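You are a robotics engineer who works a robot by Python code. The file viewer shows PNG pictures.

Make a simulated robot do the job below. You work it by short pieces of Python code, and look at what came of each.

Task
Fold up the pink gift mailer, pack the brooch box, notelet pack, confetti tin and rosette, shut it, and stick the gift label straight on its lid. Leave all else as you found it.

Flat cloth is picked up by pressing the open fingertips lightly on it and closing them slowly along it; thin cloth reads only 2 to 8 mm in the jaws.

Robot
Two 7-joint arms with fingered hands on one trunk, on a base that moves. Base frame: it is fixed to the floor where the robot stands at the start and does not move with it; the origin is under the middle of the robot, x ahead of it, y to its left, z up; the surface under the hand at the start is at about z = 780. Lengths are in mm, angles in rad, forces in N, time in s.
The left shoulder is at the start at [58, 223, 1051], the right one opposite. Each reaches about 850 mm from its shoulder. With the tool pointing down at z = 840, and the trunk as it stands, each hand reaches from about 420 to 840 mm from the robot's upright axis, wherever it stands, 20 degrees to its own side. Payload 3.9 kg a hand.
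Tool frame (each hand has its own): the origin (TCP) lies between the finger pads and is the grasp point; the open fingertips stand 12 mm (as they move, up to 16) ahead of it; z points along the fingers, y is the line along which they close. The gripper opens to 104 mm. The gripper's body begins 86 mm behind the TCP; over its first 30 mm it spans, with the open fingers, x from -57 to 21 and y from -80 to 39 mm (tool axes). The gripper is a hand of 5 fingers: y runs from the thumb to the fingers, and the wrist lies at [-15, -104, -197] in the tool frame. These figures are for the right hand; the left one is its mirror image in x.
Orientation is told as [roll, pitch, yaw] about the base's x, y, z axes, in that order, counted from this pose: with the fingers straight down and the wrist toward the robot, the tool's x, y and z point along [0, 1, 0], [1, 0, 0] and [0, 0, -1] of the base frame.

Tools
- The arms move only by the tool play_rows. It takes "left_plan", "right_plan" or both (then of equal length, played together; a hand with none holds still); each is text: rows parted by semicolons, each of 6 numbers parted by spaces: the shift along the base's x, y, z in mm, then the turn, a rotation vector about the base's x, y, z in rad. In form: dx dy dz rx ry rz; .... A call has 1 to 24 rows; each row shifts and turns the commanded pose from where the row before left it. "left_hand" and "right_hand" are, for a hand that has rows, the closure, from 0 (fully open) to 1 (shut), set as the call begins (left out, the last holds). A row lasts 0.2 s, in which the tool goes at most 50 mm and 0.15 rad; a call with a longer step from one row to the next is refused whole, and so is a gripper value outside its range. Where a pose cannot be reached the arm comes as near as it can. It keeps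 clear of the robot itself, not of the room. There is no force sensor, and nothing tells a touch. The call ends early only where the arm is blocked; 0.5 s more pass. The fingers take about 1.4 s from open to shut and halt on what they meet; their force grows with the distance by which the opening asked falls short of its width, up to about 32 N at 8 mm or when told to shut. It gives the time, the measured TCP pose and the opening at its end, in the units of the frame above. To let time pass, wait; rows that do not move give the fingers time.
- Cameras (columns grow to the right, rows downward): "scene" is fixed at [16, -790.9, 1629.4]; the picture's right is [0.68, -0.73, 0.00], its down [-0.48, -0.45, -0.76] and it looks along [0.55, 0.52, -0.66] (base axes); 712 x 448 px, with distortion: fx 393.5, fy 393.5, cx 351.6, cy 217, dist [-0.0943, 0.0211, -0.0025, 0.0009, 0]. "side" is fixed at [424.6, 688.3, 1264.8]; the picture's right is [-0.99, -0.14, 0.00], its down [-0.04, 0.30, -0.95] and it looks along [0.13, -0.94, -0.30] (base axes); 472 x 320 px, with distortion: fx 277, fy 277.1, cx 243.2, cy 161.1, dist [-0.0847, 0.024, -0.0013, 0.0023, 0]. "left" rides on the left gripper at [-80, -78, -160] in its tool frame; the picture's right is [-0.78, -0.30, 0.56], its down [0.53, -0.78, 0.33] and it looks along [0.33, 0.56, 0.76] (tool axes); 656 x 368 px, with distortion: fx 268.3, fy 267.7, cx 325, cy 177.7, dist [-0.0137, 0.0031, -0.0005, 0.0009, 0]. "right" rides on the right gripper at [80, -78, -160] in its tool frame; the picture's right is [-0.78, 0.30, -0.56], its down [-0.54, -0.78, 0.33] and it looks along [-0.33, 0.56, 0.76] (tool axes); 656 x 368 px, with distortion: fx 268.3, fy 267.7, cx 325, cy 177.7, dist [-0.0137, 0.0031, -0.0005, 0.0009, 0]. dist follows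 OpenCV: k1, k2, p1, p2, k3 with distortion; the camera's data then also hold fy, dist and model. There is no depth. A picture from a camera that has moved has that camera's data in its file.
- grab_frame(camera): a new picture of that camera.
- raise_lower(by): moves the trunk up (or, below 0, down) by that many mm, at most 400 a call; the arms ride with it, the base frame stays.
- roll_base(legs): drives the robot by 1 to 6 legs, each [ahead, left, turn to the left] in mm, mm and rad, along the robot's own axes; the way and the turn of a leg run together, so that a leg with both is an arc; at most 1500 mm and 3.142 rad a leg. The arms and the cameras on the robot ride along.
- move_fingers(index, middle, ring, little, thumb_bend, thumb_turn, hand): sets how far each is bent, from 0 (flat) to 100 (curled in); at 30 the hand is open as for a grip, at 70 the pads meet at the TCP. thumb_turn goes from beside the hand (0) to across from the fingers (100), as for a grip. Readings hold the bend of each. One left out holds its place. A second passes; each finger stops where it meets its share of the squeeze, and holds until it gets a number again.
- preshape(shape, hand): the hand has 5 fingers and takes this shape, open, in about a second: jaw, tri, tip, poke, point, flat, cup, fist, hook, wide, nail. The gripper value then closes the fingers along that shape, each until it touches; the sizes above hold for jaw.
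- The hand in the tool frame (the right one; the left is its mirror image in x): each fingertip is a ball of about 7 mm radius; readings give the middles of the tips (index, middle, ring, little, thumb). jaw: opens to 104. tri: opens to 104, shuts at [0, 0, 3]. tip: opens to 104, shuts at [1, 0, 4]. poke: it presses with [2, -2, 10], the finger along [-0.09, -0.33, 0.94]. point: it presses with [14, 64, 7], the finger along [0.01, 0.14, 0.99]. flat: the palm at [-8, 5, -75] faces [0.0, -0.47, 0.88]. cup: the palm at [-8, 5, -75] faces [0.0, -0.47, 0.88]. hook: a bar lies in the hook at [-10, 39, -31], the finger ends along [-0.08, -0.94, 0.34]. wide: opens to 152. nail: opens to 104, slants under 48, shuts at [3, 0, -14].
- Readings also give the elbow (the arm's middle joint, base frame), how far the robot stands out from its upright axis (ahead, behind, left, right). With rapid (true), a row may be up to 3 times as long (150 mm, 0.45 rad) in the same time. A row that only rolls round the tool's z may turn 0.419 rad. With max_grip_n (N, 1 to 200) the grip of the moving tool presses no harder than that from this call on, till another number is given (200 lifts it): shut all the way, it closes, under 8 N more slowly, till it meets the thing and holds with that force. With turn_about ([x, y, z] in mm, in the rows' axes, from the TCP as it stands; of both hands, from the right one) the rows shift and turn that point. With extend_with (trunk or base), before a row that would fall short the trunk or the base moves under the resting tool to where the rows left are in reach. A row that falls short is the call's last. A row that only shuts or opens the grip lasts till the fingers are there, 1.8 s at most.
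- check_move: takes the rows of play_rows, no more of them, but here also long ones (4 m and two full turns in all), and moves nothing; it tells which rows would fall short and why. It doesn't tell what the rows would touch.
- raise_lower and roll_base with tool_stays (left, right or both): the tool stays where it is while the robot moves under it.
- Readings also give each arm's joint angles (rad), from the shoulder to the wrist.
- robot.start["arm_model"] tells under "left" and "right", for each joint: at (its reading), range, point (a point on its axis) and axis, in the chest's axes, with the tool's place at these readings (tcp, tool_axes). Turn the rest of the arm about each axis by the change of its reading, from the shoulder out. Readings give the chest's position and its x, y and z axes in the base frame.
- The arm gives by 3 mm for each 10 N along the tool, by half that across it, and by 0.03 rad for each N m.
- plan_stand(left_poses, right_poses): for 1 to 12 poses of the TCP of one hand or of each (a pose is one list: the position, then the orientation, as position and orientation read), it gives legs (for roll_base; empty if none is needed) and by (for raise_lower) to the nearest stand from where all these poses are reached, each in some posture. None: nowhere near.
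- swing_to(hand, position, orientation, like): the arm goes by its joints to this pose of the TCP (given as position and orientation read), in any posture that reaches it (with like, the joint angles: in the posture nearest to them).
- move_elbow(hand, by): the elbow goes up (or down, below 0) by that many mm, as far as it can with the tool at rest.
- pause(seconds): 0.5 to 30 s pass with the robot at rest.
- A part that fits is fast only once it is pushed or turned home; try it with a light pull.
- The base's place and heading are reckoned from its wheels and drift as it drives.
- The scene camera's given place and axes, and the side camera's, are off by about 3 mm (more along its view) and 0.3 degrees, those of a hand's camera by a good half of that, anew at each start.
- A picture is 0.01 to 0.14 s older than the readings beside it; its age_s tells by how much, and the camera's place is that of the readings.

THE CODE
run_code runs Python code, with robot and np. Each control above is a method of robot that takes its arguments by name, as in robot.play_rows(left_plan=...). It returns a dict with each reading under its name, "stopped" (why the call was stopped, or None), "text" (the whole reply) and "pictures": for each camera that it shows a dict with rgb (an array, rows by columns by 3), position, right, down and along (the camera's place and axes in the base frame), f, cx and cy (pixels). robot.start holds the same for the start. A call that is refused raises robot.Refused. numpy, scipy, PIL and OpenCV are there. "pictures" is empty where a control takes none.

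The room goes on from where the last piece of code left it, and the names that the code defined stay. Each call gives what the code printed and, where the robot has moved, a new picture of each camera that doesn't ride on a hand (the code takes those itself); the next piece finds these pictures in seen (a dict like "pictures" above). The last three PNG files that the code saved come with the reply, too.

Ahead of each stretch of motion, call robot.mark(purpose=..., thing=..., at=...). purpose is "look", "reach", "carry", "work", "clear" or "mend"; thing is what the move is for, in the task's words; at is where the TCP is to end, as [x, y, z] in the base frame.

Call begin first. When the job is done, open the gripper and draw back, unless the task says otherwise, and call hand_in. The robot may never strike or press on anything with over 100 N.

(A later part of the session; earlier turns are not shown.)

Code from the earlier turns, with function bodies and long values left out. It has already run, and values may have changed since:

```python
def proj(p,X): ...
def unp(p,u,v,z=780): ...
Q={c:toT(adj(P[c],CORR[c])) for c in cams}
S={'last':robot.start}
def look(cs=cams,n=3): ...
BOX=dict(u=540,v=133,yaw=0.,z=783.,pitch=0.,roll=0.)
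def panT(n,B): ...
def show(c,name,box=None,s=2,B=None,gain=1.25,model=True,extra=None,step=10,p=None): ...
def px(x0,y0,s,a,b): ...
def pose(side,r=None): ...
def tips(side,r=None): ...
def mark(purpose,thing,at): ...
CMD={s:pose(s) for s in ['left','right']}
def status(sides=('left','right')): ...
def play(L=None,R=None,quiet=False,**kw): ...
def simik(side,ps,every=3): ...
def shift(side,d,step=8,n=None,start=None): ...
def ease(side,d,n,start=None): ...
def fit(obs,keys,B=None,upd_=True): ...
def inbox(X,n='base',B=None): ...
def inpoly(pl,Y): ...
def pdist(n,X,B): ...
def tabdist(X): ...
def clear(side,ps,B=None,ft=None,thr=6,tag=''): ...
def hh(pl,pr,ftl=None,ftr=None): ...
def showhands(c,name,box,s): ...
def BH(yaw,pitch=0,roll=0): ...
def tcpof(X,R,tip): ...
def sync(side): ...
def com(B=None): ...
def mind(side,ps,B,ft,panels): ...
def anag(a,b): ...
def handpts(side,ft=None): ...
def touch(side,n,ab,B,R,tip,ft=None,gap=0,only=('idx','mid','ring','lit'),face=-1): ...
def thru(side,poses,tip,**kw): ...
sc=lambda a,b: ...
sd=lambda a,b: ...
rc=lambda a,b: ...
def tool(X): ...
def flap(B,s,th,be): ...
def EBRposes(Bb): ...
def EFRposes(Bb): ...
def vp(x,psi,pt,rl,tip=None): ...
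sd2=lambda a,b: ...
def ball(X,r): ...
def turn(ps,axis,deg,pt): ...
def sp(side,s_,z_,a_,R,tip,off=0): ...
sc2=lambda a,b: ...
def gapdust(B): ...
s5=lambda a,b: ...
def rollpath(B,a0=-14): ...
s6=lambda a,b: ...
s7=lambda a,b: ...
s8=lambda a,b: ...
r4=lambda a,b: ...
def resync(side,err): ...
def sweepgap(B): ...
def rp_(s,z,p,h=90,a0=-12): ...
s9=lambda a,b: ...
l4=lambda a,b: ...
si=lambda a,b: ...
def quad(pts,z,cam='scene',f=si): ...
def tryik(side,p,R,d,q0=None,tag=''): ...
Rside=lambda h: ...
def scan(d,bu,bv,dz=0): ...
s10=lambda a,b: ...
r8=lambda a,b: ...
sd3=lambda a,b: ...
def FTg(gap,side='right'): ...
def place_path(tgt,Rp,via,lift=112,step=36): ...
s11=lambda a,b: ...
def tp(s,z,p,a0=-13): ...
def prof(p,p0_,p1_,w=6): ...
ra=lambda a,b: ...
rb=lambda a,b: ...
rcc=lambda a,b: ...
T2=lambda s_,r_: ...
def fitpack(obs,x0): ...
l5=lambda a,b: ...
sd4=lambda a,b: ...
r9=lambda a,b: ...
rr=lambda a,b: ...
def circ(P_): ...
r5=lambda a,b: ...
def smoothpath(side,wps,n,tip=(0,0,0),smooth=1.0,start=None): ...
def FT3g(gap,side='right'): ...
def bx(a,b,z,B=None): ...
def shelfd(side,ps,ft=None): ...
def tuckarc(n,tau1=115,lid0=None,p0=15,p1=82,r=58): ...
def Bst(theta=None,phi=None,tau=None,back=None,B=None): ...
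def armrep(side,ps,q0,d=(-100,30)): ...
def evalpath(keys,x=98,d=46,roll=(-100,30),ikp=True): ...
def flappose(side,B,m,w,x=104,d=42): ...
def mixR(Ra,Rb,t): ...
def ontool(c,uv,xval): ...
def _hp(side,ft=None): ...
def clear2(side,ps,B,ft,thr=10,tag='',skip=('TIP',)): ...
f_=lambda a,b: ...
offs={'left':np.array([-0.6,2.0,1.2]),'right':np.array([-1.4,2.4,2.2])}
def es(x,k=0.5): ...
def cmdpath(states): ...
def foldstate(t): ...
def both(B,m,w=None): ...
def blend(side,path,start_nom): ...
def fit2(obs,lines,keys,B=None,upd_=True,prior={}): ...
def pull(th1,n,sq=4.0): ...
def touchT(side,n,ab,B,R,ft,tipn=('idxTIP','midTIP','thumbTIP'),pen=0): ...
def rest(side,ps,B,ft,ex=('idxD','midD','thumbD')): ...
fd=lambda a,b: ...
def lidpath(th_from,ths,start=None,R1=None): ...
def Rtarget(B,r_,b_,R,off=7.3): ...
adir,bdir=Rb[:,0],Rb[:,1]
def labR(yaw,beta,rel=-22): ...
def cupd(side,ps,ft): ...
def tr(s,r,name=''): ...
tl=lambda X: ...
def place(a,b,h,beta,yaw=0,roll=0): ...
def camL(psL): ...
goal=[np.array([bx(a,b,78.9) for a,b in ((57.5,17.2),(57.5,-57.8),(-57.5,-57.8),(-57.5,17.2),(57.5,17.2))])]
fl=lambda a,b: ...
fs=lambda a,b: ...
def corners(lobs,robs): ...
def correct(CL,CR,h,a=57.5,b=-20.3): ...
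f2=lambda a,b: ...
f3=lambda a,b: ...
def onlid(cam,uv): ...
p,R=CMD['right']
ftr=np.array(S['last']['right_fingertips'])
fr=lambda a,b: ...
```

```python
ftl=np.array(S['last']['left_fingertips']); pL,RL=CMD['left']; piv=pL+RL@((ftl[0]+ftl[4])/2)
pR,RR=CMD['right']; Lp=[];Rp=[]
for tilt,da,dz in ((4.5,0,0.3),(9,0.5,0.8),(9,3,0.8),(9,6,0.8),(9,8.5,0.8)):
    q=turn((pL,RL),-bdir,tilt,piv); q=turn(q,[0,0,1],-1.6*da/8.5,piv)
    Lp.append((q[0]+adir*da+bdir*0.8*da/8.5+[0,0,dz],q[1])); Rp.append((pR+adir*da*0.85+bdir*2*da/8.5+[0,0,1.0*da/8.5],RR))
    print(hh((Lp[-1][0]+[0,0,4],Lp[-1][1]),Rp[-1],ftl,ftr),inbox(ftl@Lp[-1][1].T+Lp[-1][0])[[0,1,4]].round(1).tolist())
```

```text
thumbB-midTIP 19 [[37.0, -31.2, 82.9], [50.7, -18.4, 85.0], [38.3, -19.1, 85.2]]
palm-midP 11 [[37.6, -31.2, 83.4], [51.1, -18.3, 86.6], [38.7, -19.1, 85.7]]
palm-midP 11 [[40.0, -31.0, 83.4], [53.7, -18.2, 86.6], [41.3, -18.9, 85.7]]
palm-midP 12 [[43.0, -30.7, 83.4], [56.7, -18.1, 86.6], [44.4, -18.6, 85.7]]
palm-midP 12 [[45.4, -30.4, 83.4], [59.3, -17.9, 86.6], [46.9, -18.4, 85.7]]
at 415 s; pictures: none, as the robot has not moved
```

```python
Lp=[];Rp=[]
for tilt,da,dz in ((3.5,0,0.4),(6.5,0.8,0.9),(6.5,3.3,0.9),(6.5,6.3,0.9),(6.5,8.8,0.9)):
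    q=turn((pL,RL),-bdir,tilt,piv); q=turn(q,[0,0,1],-1.6*da/8.8,piv)
    Lp.append((q[0]+adir*da+bdir*0.8*da/8.8+[0,0,dz],q[1])); Rp.append((pR+adir*da*0.8+bdir*2*da/8.8+[0,0,1.0*da/8.8],RR))
mark('mend','gift label',Lp[-1][0])
play(L=Lp,R=Rp)
print(inbox(np.array(tips('left'))).round(1)[[0,1,4]])
look(n=12)
show('left','a.png',box=(300,110,620,368),s=3.1,gain=1.2,model=False,extra=goal)
show('scene','b.png',box=(255,170,355,265),s=9,gain=1.2,model=True,extra=goal)
show('right','c.png',box=(190,150,390,330),s=5,gain=1.6,model=False)
```

```text
left tcp [605.4 180.7 874.6] [-33.    4.3   4.6] err [-2.5 -0.8  3.4] [-0.2  0.2  0.1] q [ 1.68  0.44 -1.44  1.36  1.16 -1.01  0.4 ] gap 0.0 bend [71.0, 71.0, 100.0, 100.0, 70.0, 100.0]
   tips [[603.7, 170.8, 869.9], [613.5, 186.8, 872.4], [608.0, 203.2, 942.7], [613.8, 213.1, 947.8], [602.2, 183.0, 871.2]]
right tcp [521.7 173.6 914.8] [ 83.7  48.8 -76.5] err [-1.1  1.7  3.3] [-0.   0.4  0.1] q [ 1.27  0.44 -1.61  1.88 -0.93 -1.05  1.14] gap 22.9 bend [62.0, 62.0, 95.0, 96.0, 60.0, 100.0]
   tips [[525.4, 192.2, 921.0], [528.3, 178.1, 932.7], [470.6, 146.8, 934.1], [464.9, 136.7, 941.7], [522.7, 158.6, 898.6]]
[[ 43.1 -30.5  86.9]
 [ 57.1 -18.   89.4]
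 [ 45.1 -18.4  88.2]]
at 416 s; pictures: scene, side, a.png, b.png, c.png
```

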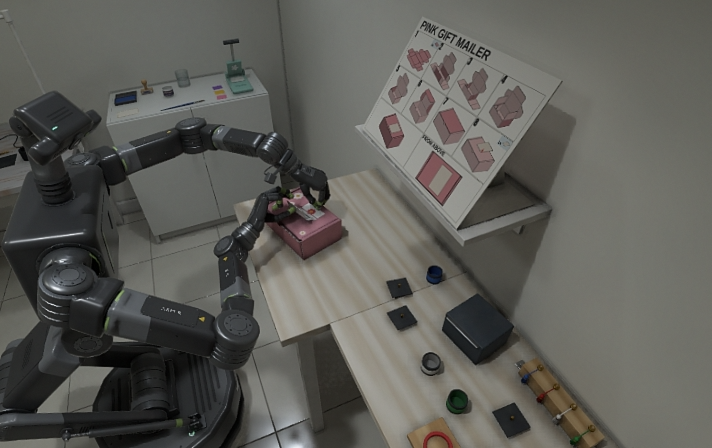

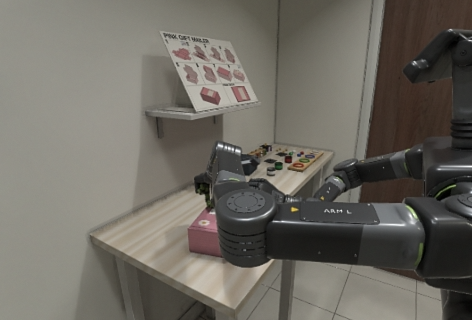

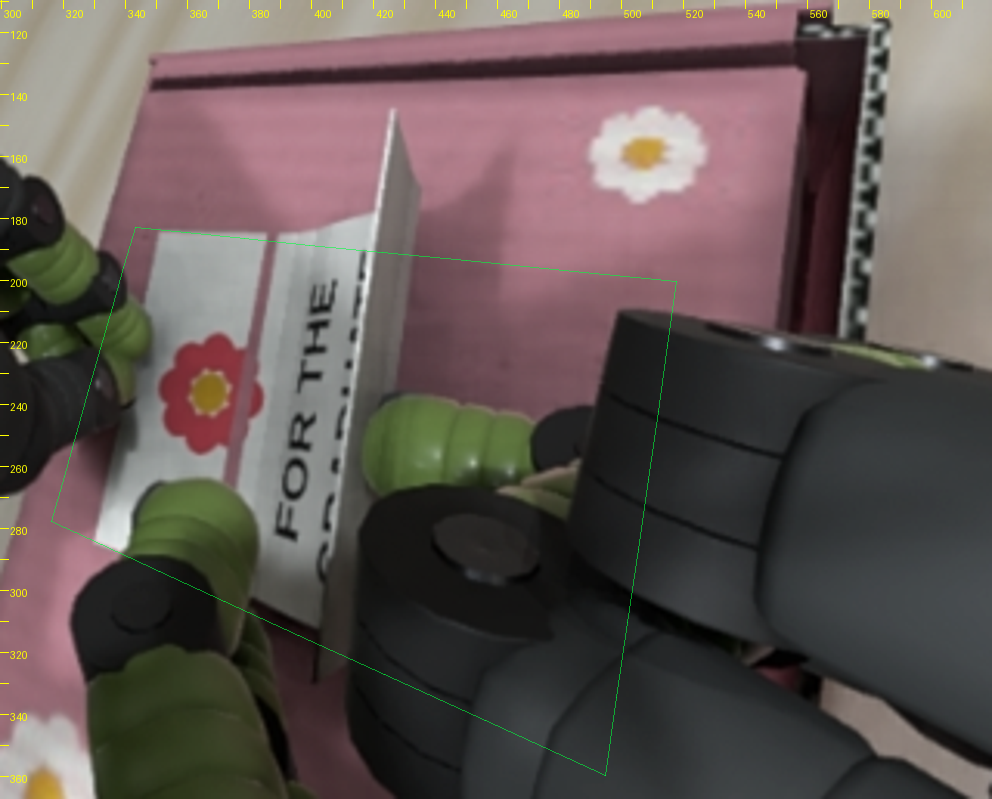

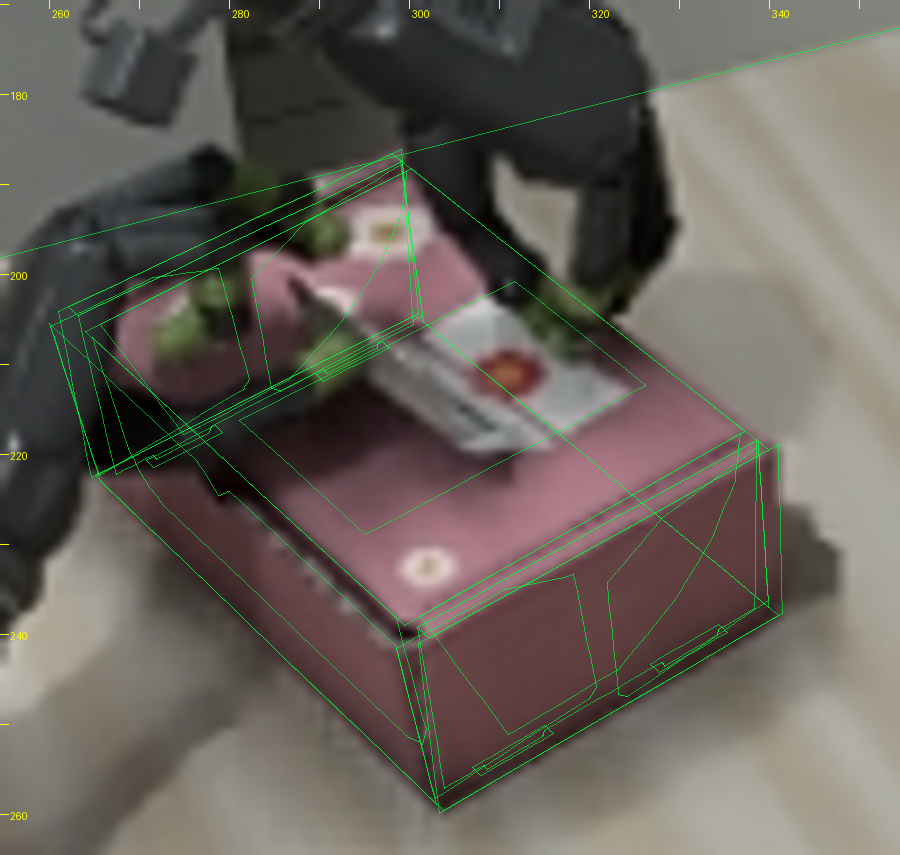

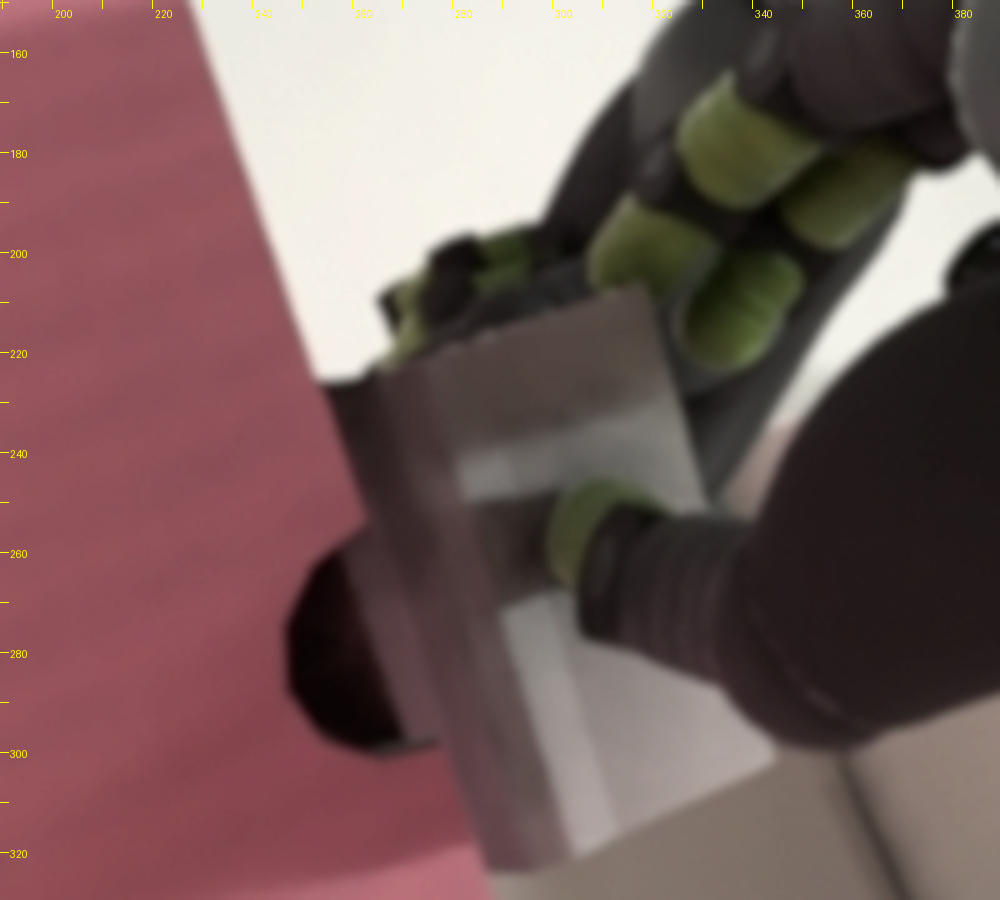

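```python
p,R=CMD['left']; RLq2=BH(-48,0,0)
mark('mend','gift label',p+[0,0,18])
play(L=[(p+[0,0,5],R),(p+[0,0,12],mixR(R,RLq2,.5)),(p+[0,0,18],RLq2)])
look(n=12)
show('left','a.png',box=(300,110,620,368),s=3.1,gain=1.2,model=False,extra=goal)
show('scene','b.png',box=(280,190,335,230),s=17,gain=1.2,model=False,extra=goal)
show('right','c.png',box=(190,150,390,330),s=5,gain=1.6,model=False)
```

```text
left tcp [608.2 182.5 891.9] [-31.6   0.1  -0.2] err [0.3 1.1 2.7] [-0.2  0.  -0.3] q [ 1.71  0.39 -1.4   1.24  1.3  -1.1   0.32] gap 0.0 bend [71.0, 71.0, 100.0, 100.0, 70.0, 100.0]
   tips [[606.3, 172.5, 887.7], [615.9, 188.7, 888.7], [617.5, 207.3, 958.6], [623.6, 217.4, 962.8], [604.6, 184.6, 888.8]]
right tcp [521.2 174.5 915.3] [ 83.8  48.7 -76.5] err [-1.6  2.7  3.8] [-0.2  0.4  0.1] q [ 1.27  0.44 -1.61  1.88 -0.93 -1.06  1.14] gap 23.8 bend [62.0, 62.0, 95.0, 96.0, 60.0, 100.0]
   tips [[524.9, 193.2, 921.4], [527.7, 179.1, 933.2], [470.1, 147.8, 934.6], [464.4, 137.7, 942.3], [521.4, 162.7, 900.5]]
at 418 s; pictures: scene, side, a.png, b.png, c.png
```

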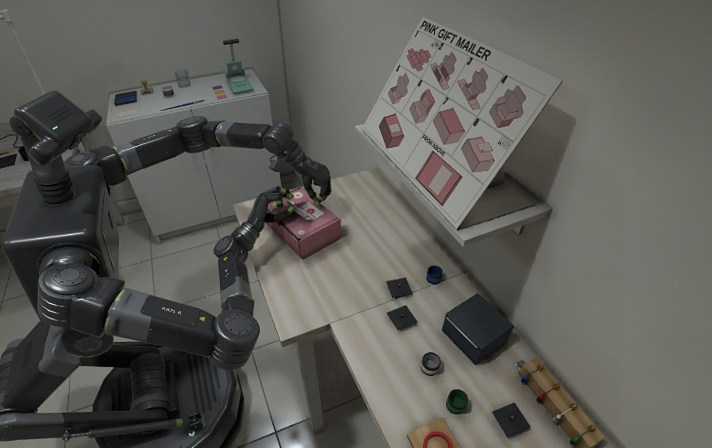

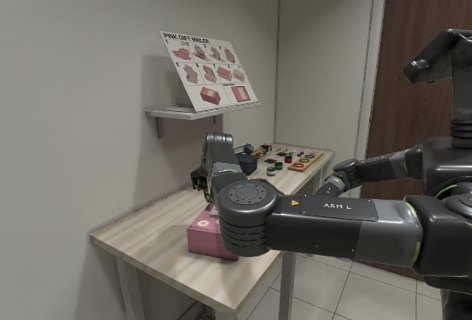

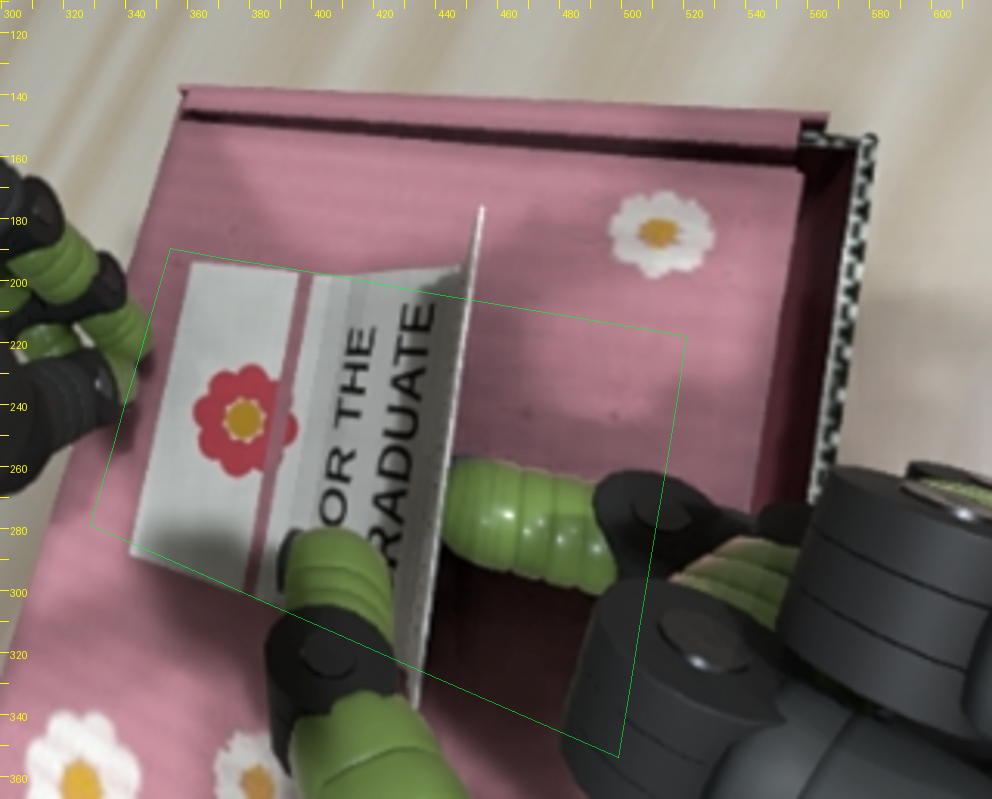

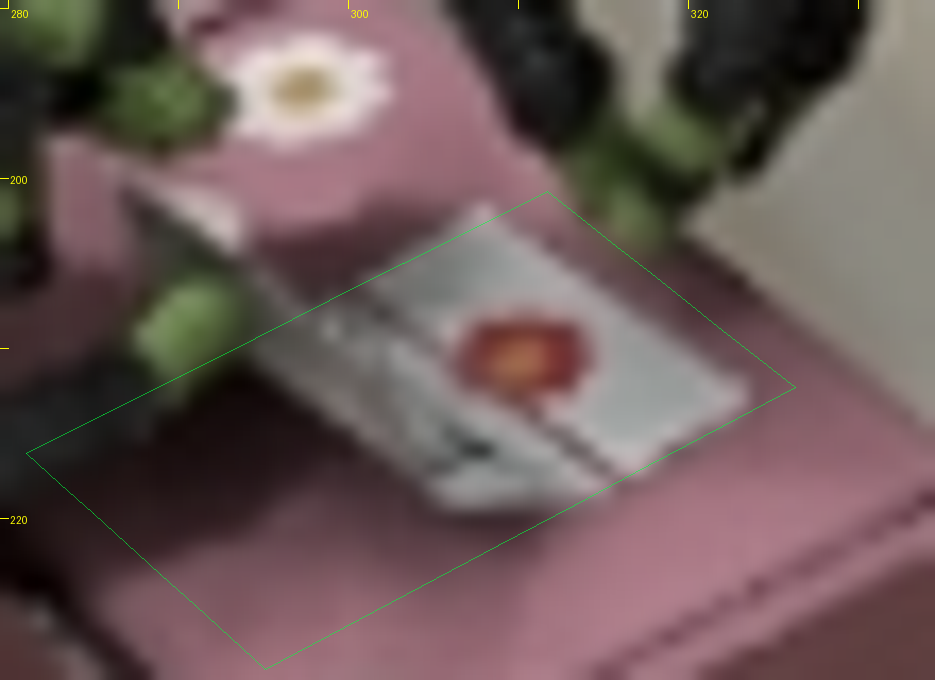

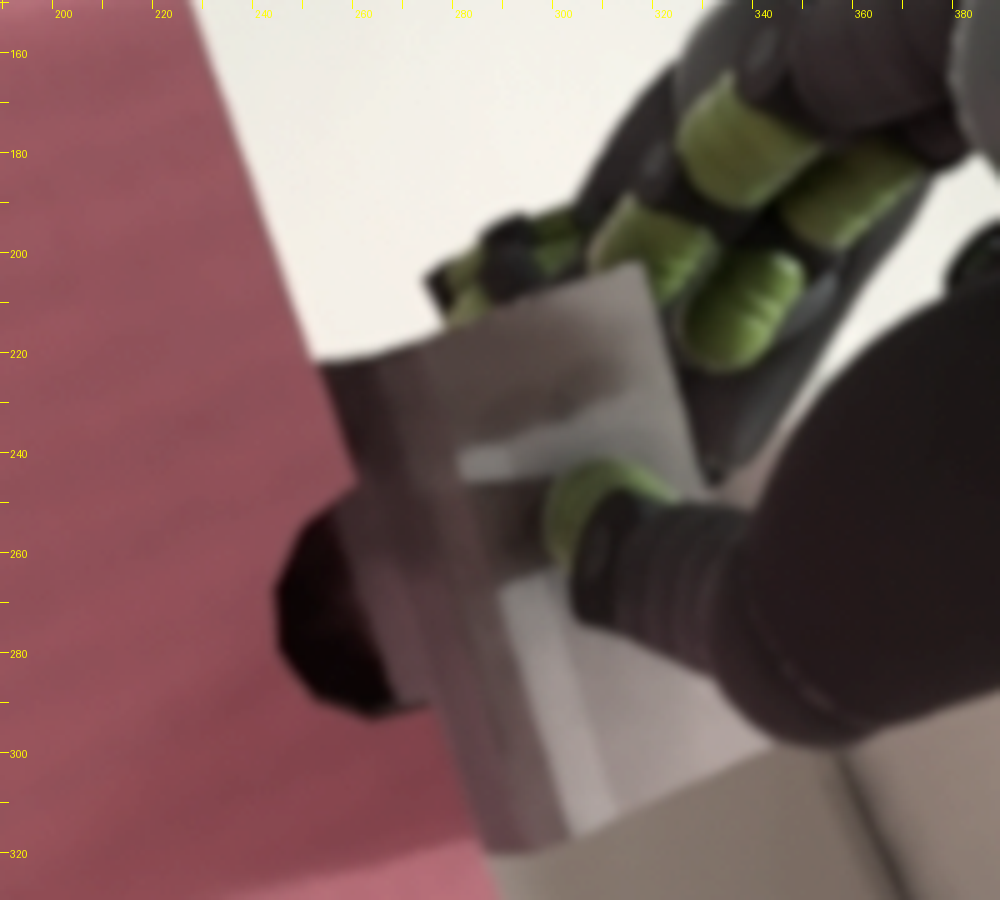

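```python
for nme,pts in (('farR',[(191,263)]),('farL',[(130,553)]),('right edge',[(297,272)]),('left edge',[(245,592)]),('flower',[(244,419)]),('lid back',[(176,121),(128,268),(55,490),(0,660)]),('lid right',[(182,121),(800,167)]),('lid front',[(804,174),(752,505)])):
    print(nme,[onlid('left',f3(*p_)).round(1).tolist() for p_ in pts])
show('left','a.png',s=1.5,gain=1.2,model=True)
show('scene','b.png',box=(255,170,355,265),s=9,gain=1.2,model=True)
print(np.array(S['last']['right_fingertips']))
```

```text
farR [[50.3, -55.0]]
farL [[44.6, 19.5]]
right edge [[21.1, -57.6]]
left edge [[14.2, 17.1]]
flower [[24.8, -19.7]]
lid back [[67.6, -95.4], [69.0, -50.3], [71.1, 12.5], [72.3, 57.0]]
lid right [[65.7, -95.5], [-70.6, -94.8]]
lid front [[-71.3, -93.4], [-70.3, -30.5]]
[[  9.5  17.1   4. ]
 [ -9.   16.9   4. ]
 [-24.7  -6.7 -55.2]
 [-36.3  -8.  -62.7]
 [  0.6 -18.9   1.7]]
at 418 s; pictures: a.png, b.png
```

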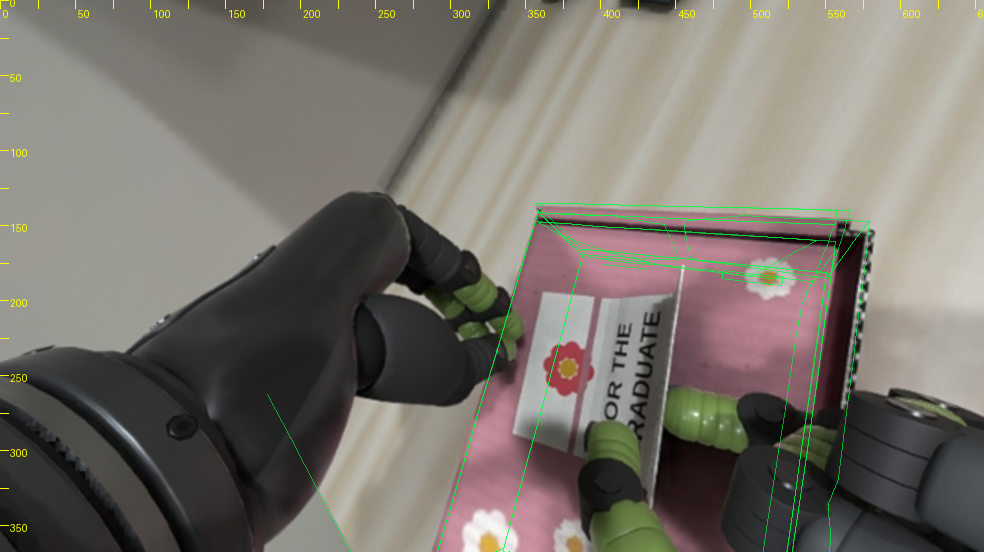

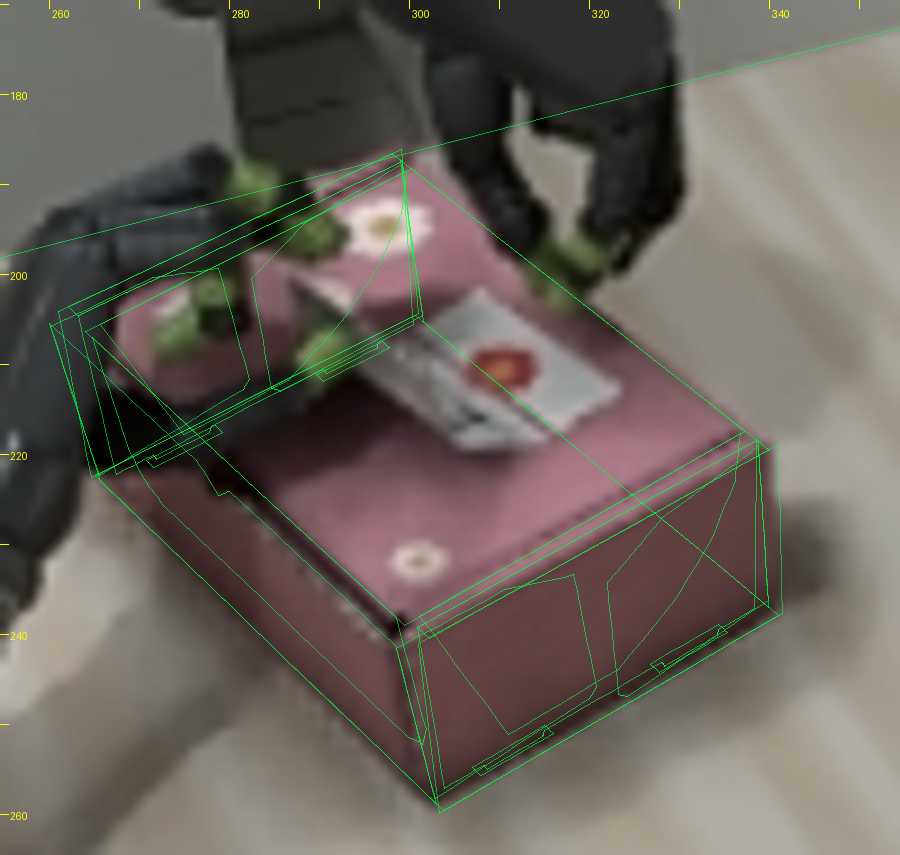

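```python
f2s=lambda a,b: px(255,170,9,a,b); f1=lambda a,b: px(0,0,1.5,a,b)
obs=[('left',f3(182,121),'lid',(151,-98,-1.3)),('left',f3(804,172),'lid',(289,-98,-1.3)),('left',f3(180,86),'outR',(73,-188.3,-1.3)),('left',f3(828,114),'outR',(-73,-188.3,-1.3))]
lines=[('left',f3(55,490),'lid',(148,-98,-1.3),(148,98,-1.3)),('left',f3(752,505),'lid',(289,-98,-1.3),(289,98,-1.3))]
fit2(obs,lines,['u','v','yaw'])
Rb,_=panT('base',BOX); adir,bdir=Rb[:,0],Rb[:,1]
ftl=np.array(S['last']['left_fingertips']); ftr=np.array(S['last']['right_fingertips'])
o=offs['left']; RLq=BH(-48,0,0)
Lp=[(bx(a,b,z)-o,RLq) for a,b,z in ((46,-6,112),(43,20,112),(36,45,107),(31,59,100),(30,62,94),(30,62,90),(30,62,87))]
pR,RR=CMD['right']
Rp=[CMD['right']]*len(Lp)+[(pR+(-adir*2+np.array([0,0,6.]))*k/2,RR) for k in (1,2)]
for a in Lp: print(hh(a,Rp[-1],ftl,ftr),end='; ')
print(proj(camL(Lp[-1]),goal[0]).round())
```

```text
{'u': 553.9, 'v': 191.8, 'yaw': 15.7} res [-0.9, 0.4, 0.2, 1.7, -1.9, -1.5, 0.4, -1.3, -0.2, 0.1]
thumbB-idxTIP 30; thumbB-idxTIP 33; thumbB-idxP 40; thumbB-idxP 44; thumbB-idxP 45; thumbB-idxP 44; thumbB-idxP 44; [[324. 168.]
 [348.  90.]
 [501.  73.]
 [482. 185.]
 [324. 168.]]
at 418 s; pictures: none, as the robot has not moved
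```

```python
import inspect
print(BOX)
status()
```

```text
{'u': 553.9, 'v': 191.8, 'yaw': 15.7, 'z': 783.0, 'pitch': 0, 'roll': 0, 'front': 84.3, 'back': 91.8, 'lid': 89.4, 'tuck': 95, 'earFL': 90, 'earBL': 90, 'dustL': 87, 'outL': 90, 'spL': 90, 'inL': 90, 'earFR': 89.1, 'earBR': 86.6, 'dustR': 87, 'outR': 90, 'spR': 90, 'inR': 90}
left tcp [608.2 182.5 891.9] [-31.6   0.1  -0.2] err [0.3 1.1 2.7] [-0.2  0.  -0.3] q [ 1.71  0.39 -1.4   1.24  1.3  -1.1   0.32] gap 0.0 bend [71.0, 71.0, 100.0, 100.0, 70.0, 100.0]
   tips [[606.3, 172.5, 887.7], [615.9, 188.7, 888.7], [617.5, 207.3, 958.6], [623.6, 217.4, 962.8], [604.6, 184.6, 888.8]]
right tcp [521.2 174.5 915.3] [ 83.8  48.7 -76.5] err [-1.6  2.7  3.8] [-0.2  0.4  0.1] q [ 1.27  0.44 -1.61  1.88 -0.93 -1.06  1.14] gap 23.8 bend [62.0, 62.0, 95.0, 96.0, 60.0, 100.0]
   tips [[524.9, 193.2, 921.4], [527.7, 179.1, 933.2], [470.1, 147.8, 934.6], [464.4, 137.7, 942.3], [521.4, 162.7, 900.5]]
at 418 s; pictures: none, as the robot has not moved
```

```python
look(['left','right','scene','side'],3)
show('left','l.png',s=2,model=False,extra=[goal] if isinstance(goal,np.ndarray) else goal)
show('right','r.png',s=2,model=False,extra=[goal] if isinstance(goal,np.ndarray) else goal)
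show('side','s.png',box=(120,100,300,260),s=5,model=False)
print(len(Lp),len(Rp))
for p in Lp: print(inbox(p[0]).round(1))
for p in Rp: print(inbox(p[0]).round(1))
print(inbox(CMD['left'][0]),inbox(CMD['right'][0]))
```

```text
7 9
[ 45.2  -8.2 110.9]
[ 42.2  17.8 110.9]
[ 35.2  42.8 105.9]
[30.2 56.8 98.9]
[29.2 59.8 92.9]
[29.2 59.8 88.9]
[29.2 59.8 85.9]
[-35.3 -10.8 128.5]
[-35.3 -10.8 128.5]
[-35.3 -10.8 128.5]
[-35.3 -10.8 128.5]
[-35.3 -10.8 128.5]
[-35.3 -10.8 128.5]
[-35.3 -10.8 128.5]
[-36.3 -10.8 131.5]
[-37.3 -10.8 134.5]
[ 49.18663072 -24.55795662 106.23068235] [-35.34092215 -10.79238561 128.4631792 ]
at 418 s; pictures: l.png, r.png, s.png
```

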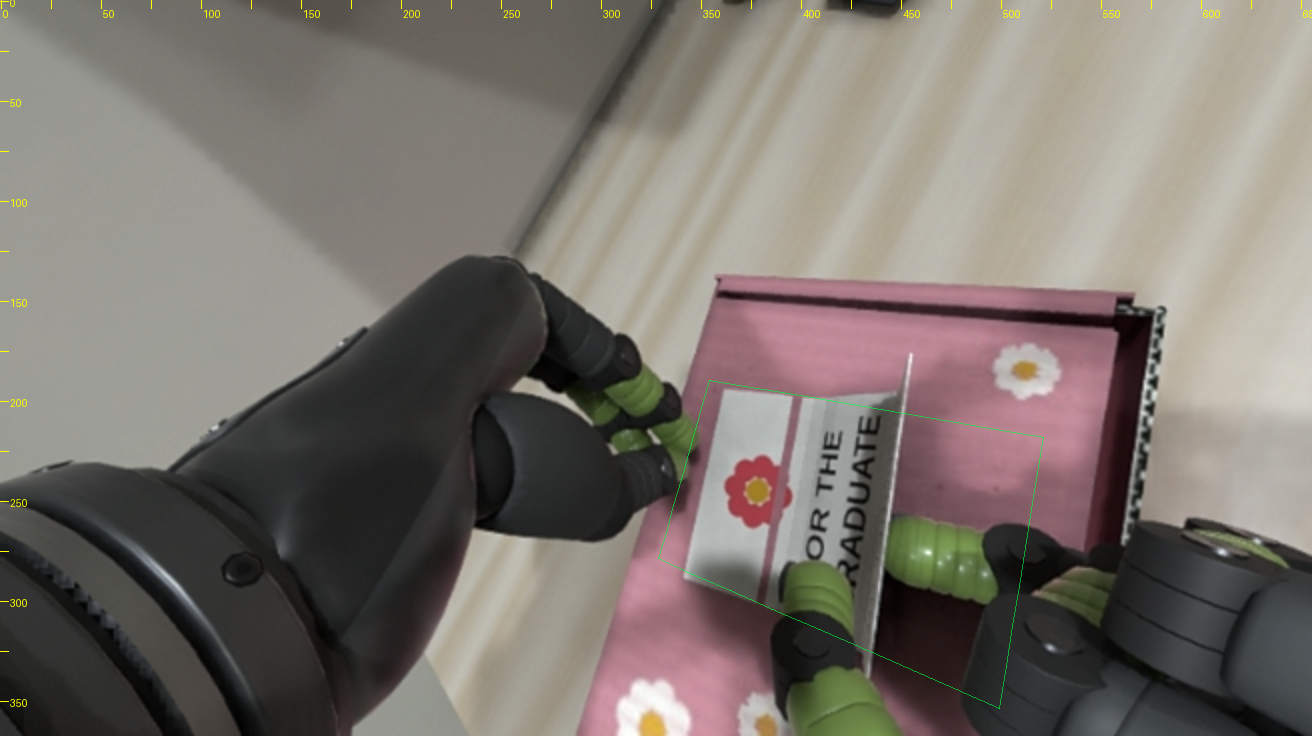

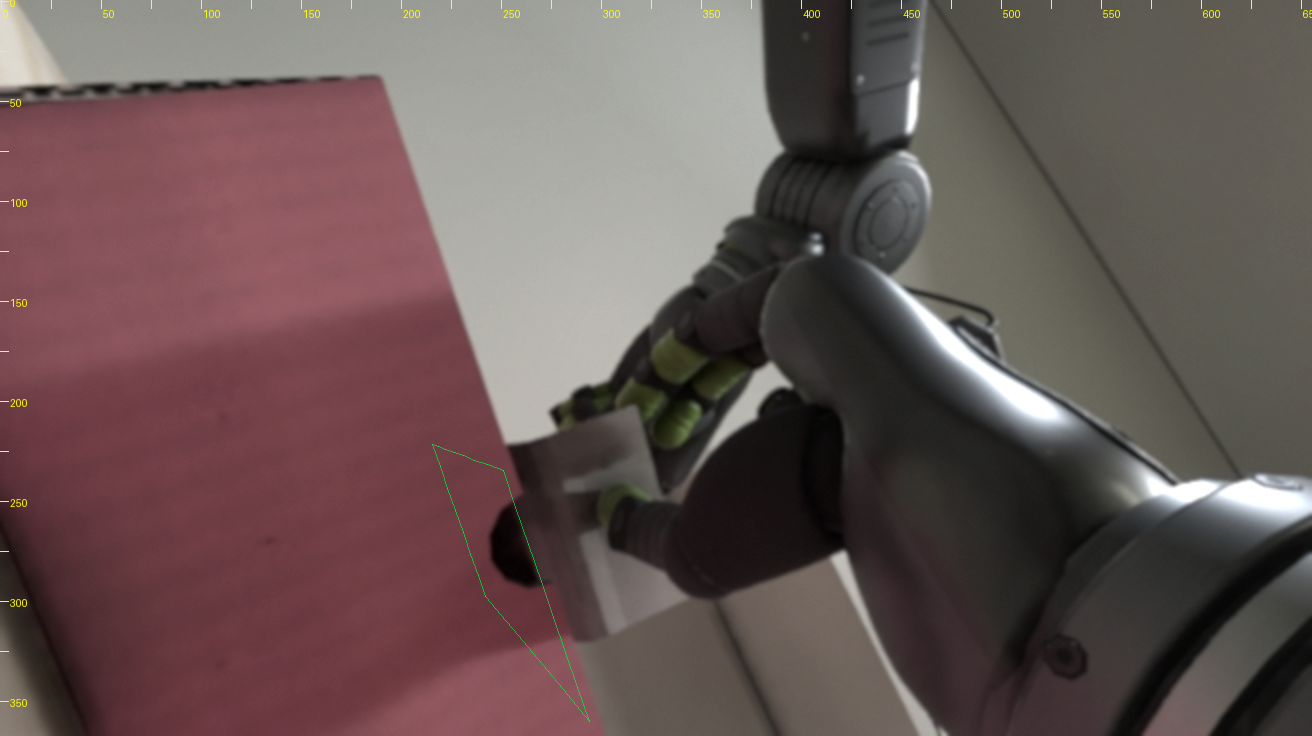

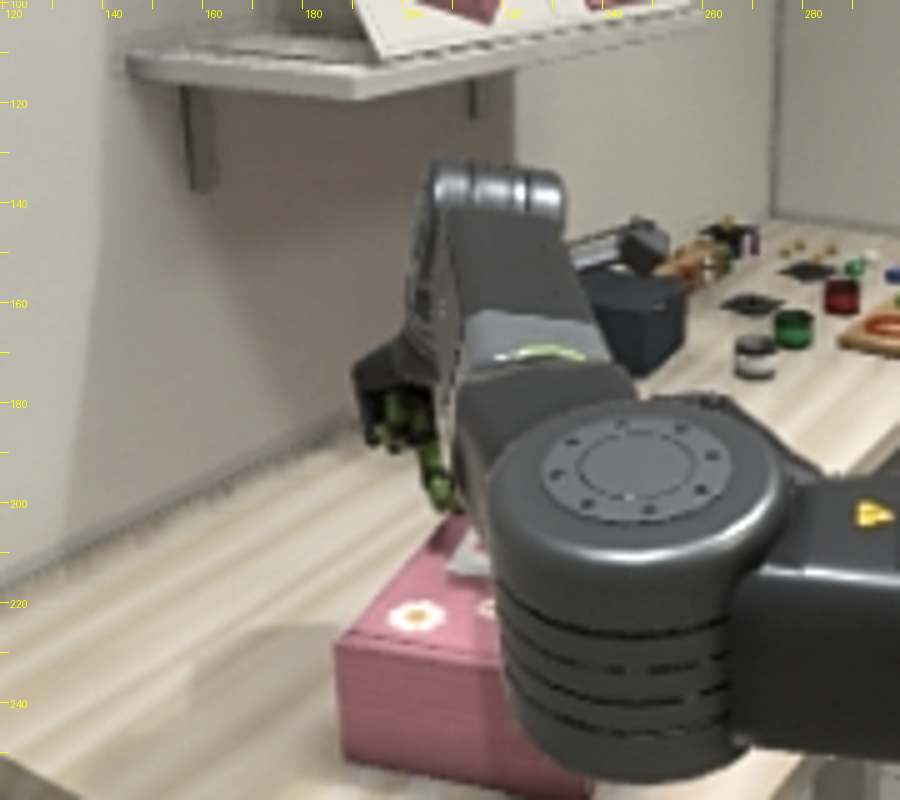

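```python
mark('mend','gift label',Lp[-1][0])
play(L=Lp,R=Rp)
look(['left','right'],3)
show('left','l.png',box=(300,110,656,368),s=3.1,model=False,extra=[goal] if isinstance(goal,np.ndarray) else goal)
show('right','r.png',box=(180,150,420,368),s=4,model=False,gain=1.6)
print(inbox(pose('left')[0]) if True else '')
```

```text
left tcp [566.6 259.  872.1] [-32.2   0.1  -0.1] err [0.8 1.7 3.2] [-0.2 -0.   0.1] q [ 1.66  0.66 -1.4   1.52  1.32 -1.08  0.32] gap 0.0 bend [71.0, 71.0, 100.0, 100.0, 70.0, 100.0]
   tips [[564.5, 248.9, 867.9], [574.4, 265.1, 868.9], [576.0, 283.6, 938.8], [582.2, 293.6, 943.0], [563.0, 261.1, 869.0]]
right tcp [519.7 173.5 919.8] [ 83.8  48.7 -76.5] err [-1.2  2.2  2.3] [-0.2  0.4  0.1] q [ 1.28  0.45 -1.6   1.9  -0.91 -1.06  1.12] gap 22.2 bend [62.0, 62.0, 95.0, 96.0, 61.0, 100.0]
   tips [[523.4, 192.1, 925.9], [526.2, 178.1, 937.7], [468.6, 146.7, 939.1], [462.9, 136.6, 946.8], [520.5, 160.0, 903.3]]
[30.40289561 61.22949413 89.10102481]
at 420 s; pictures: scene, side, l.png, r.png
```

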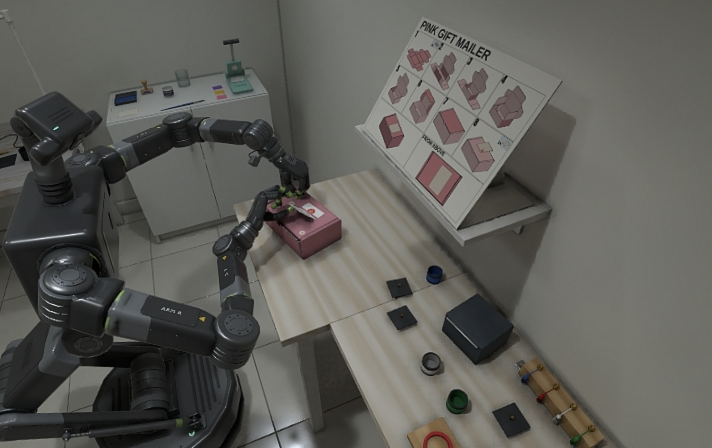

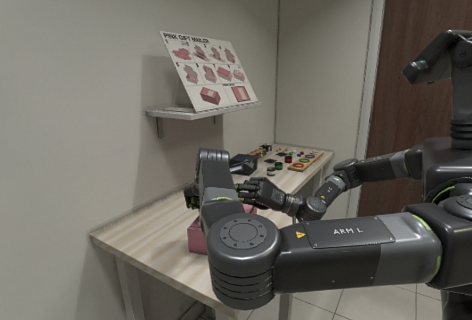

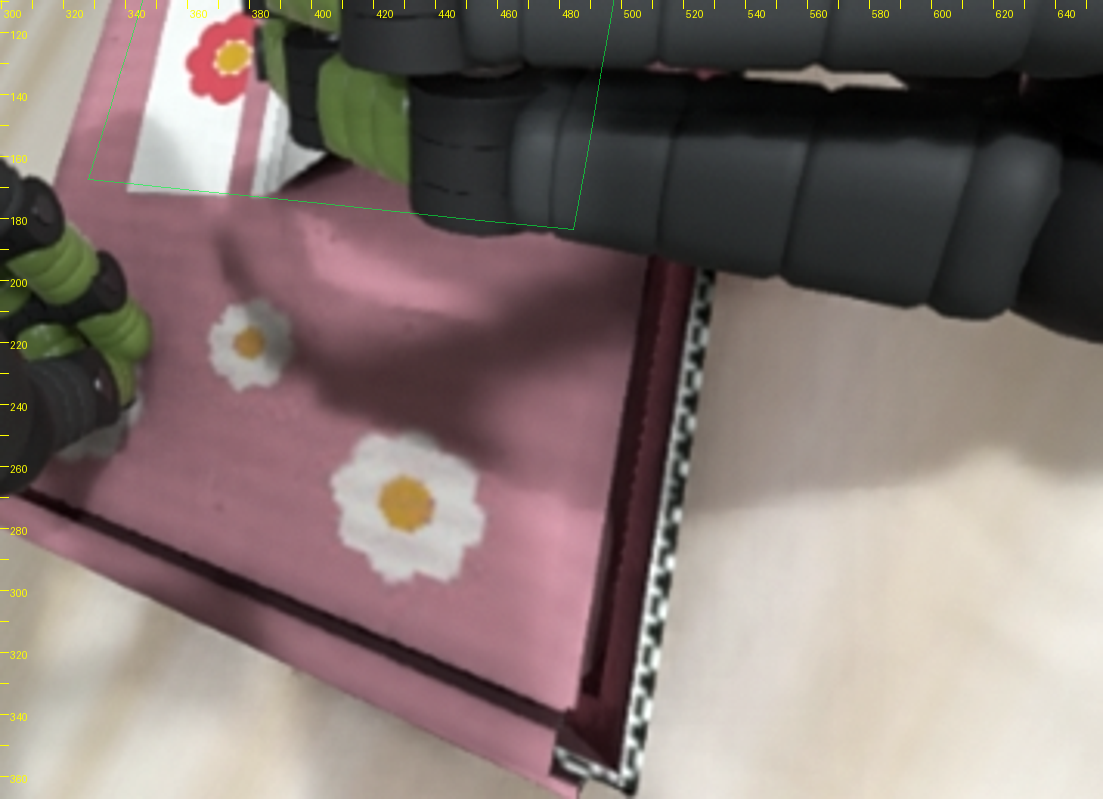

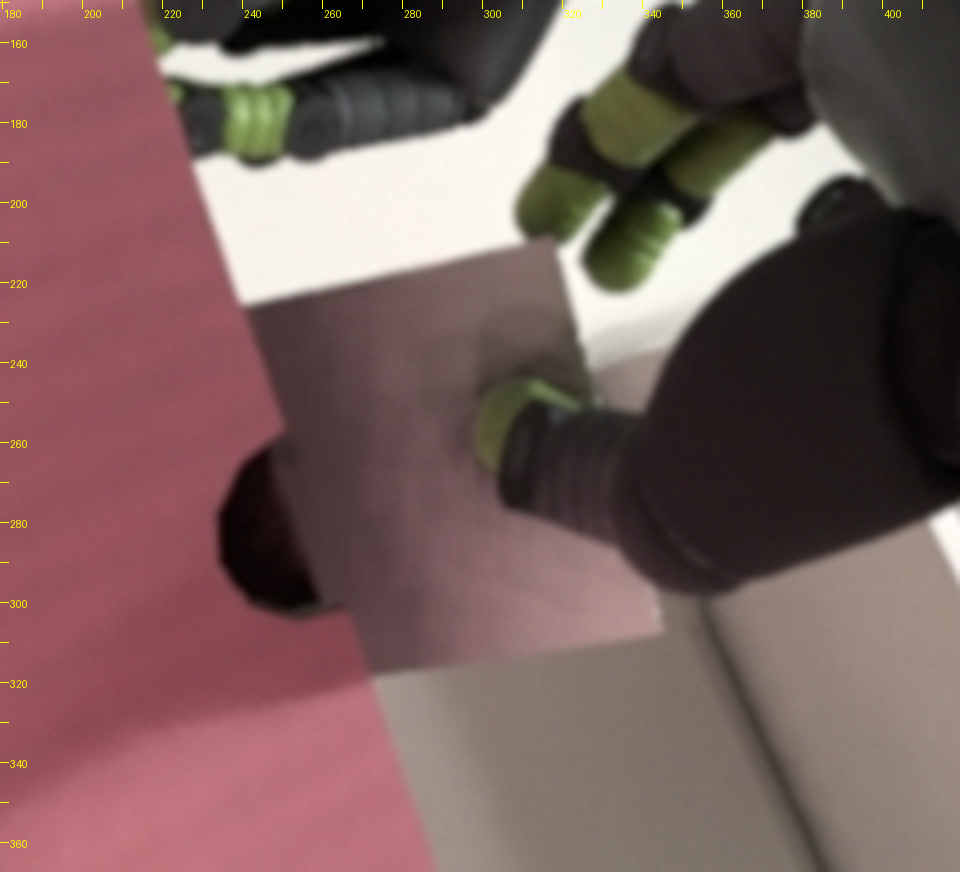

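```python
show('left','l.png',s=2,model=False,extra=[goal] if isinstance(goal,np.ndarray) else goal)
show('left','l2.png',box=(300,20,460,200),s=6,model=False)
show('scene','s.png',box=(250,160,360,270),s=9,model=False)
```

```text
at 420 s; pictures: l.png, l2.png, s.png
```

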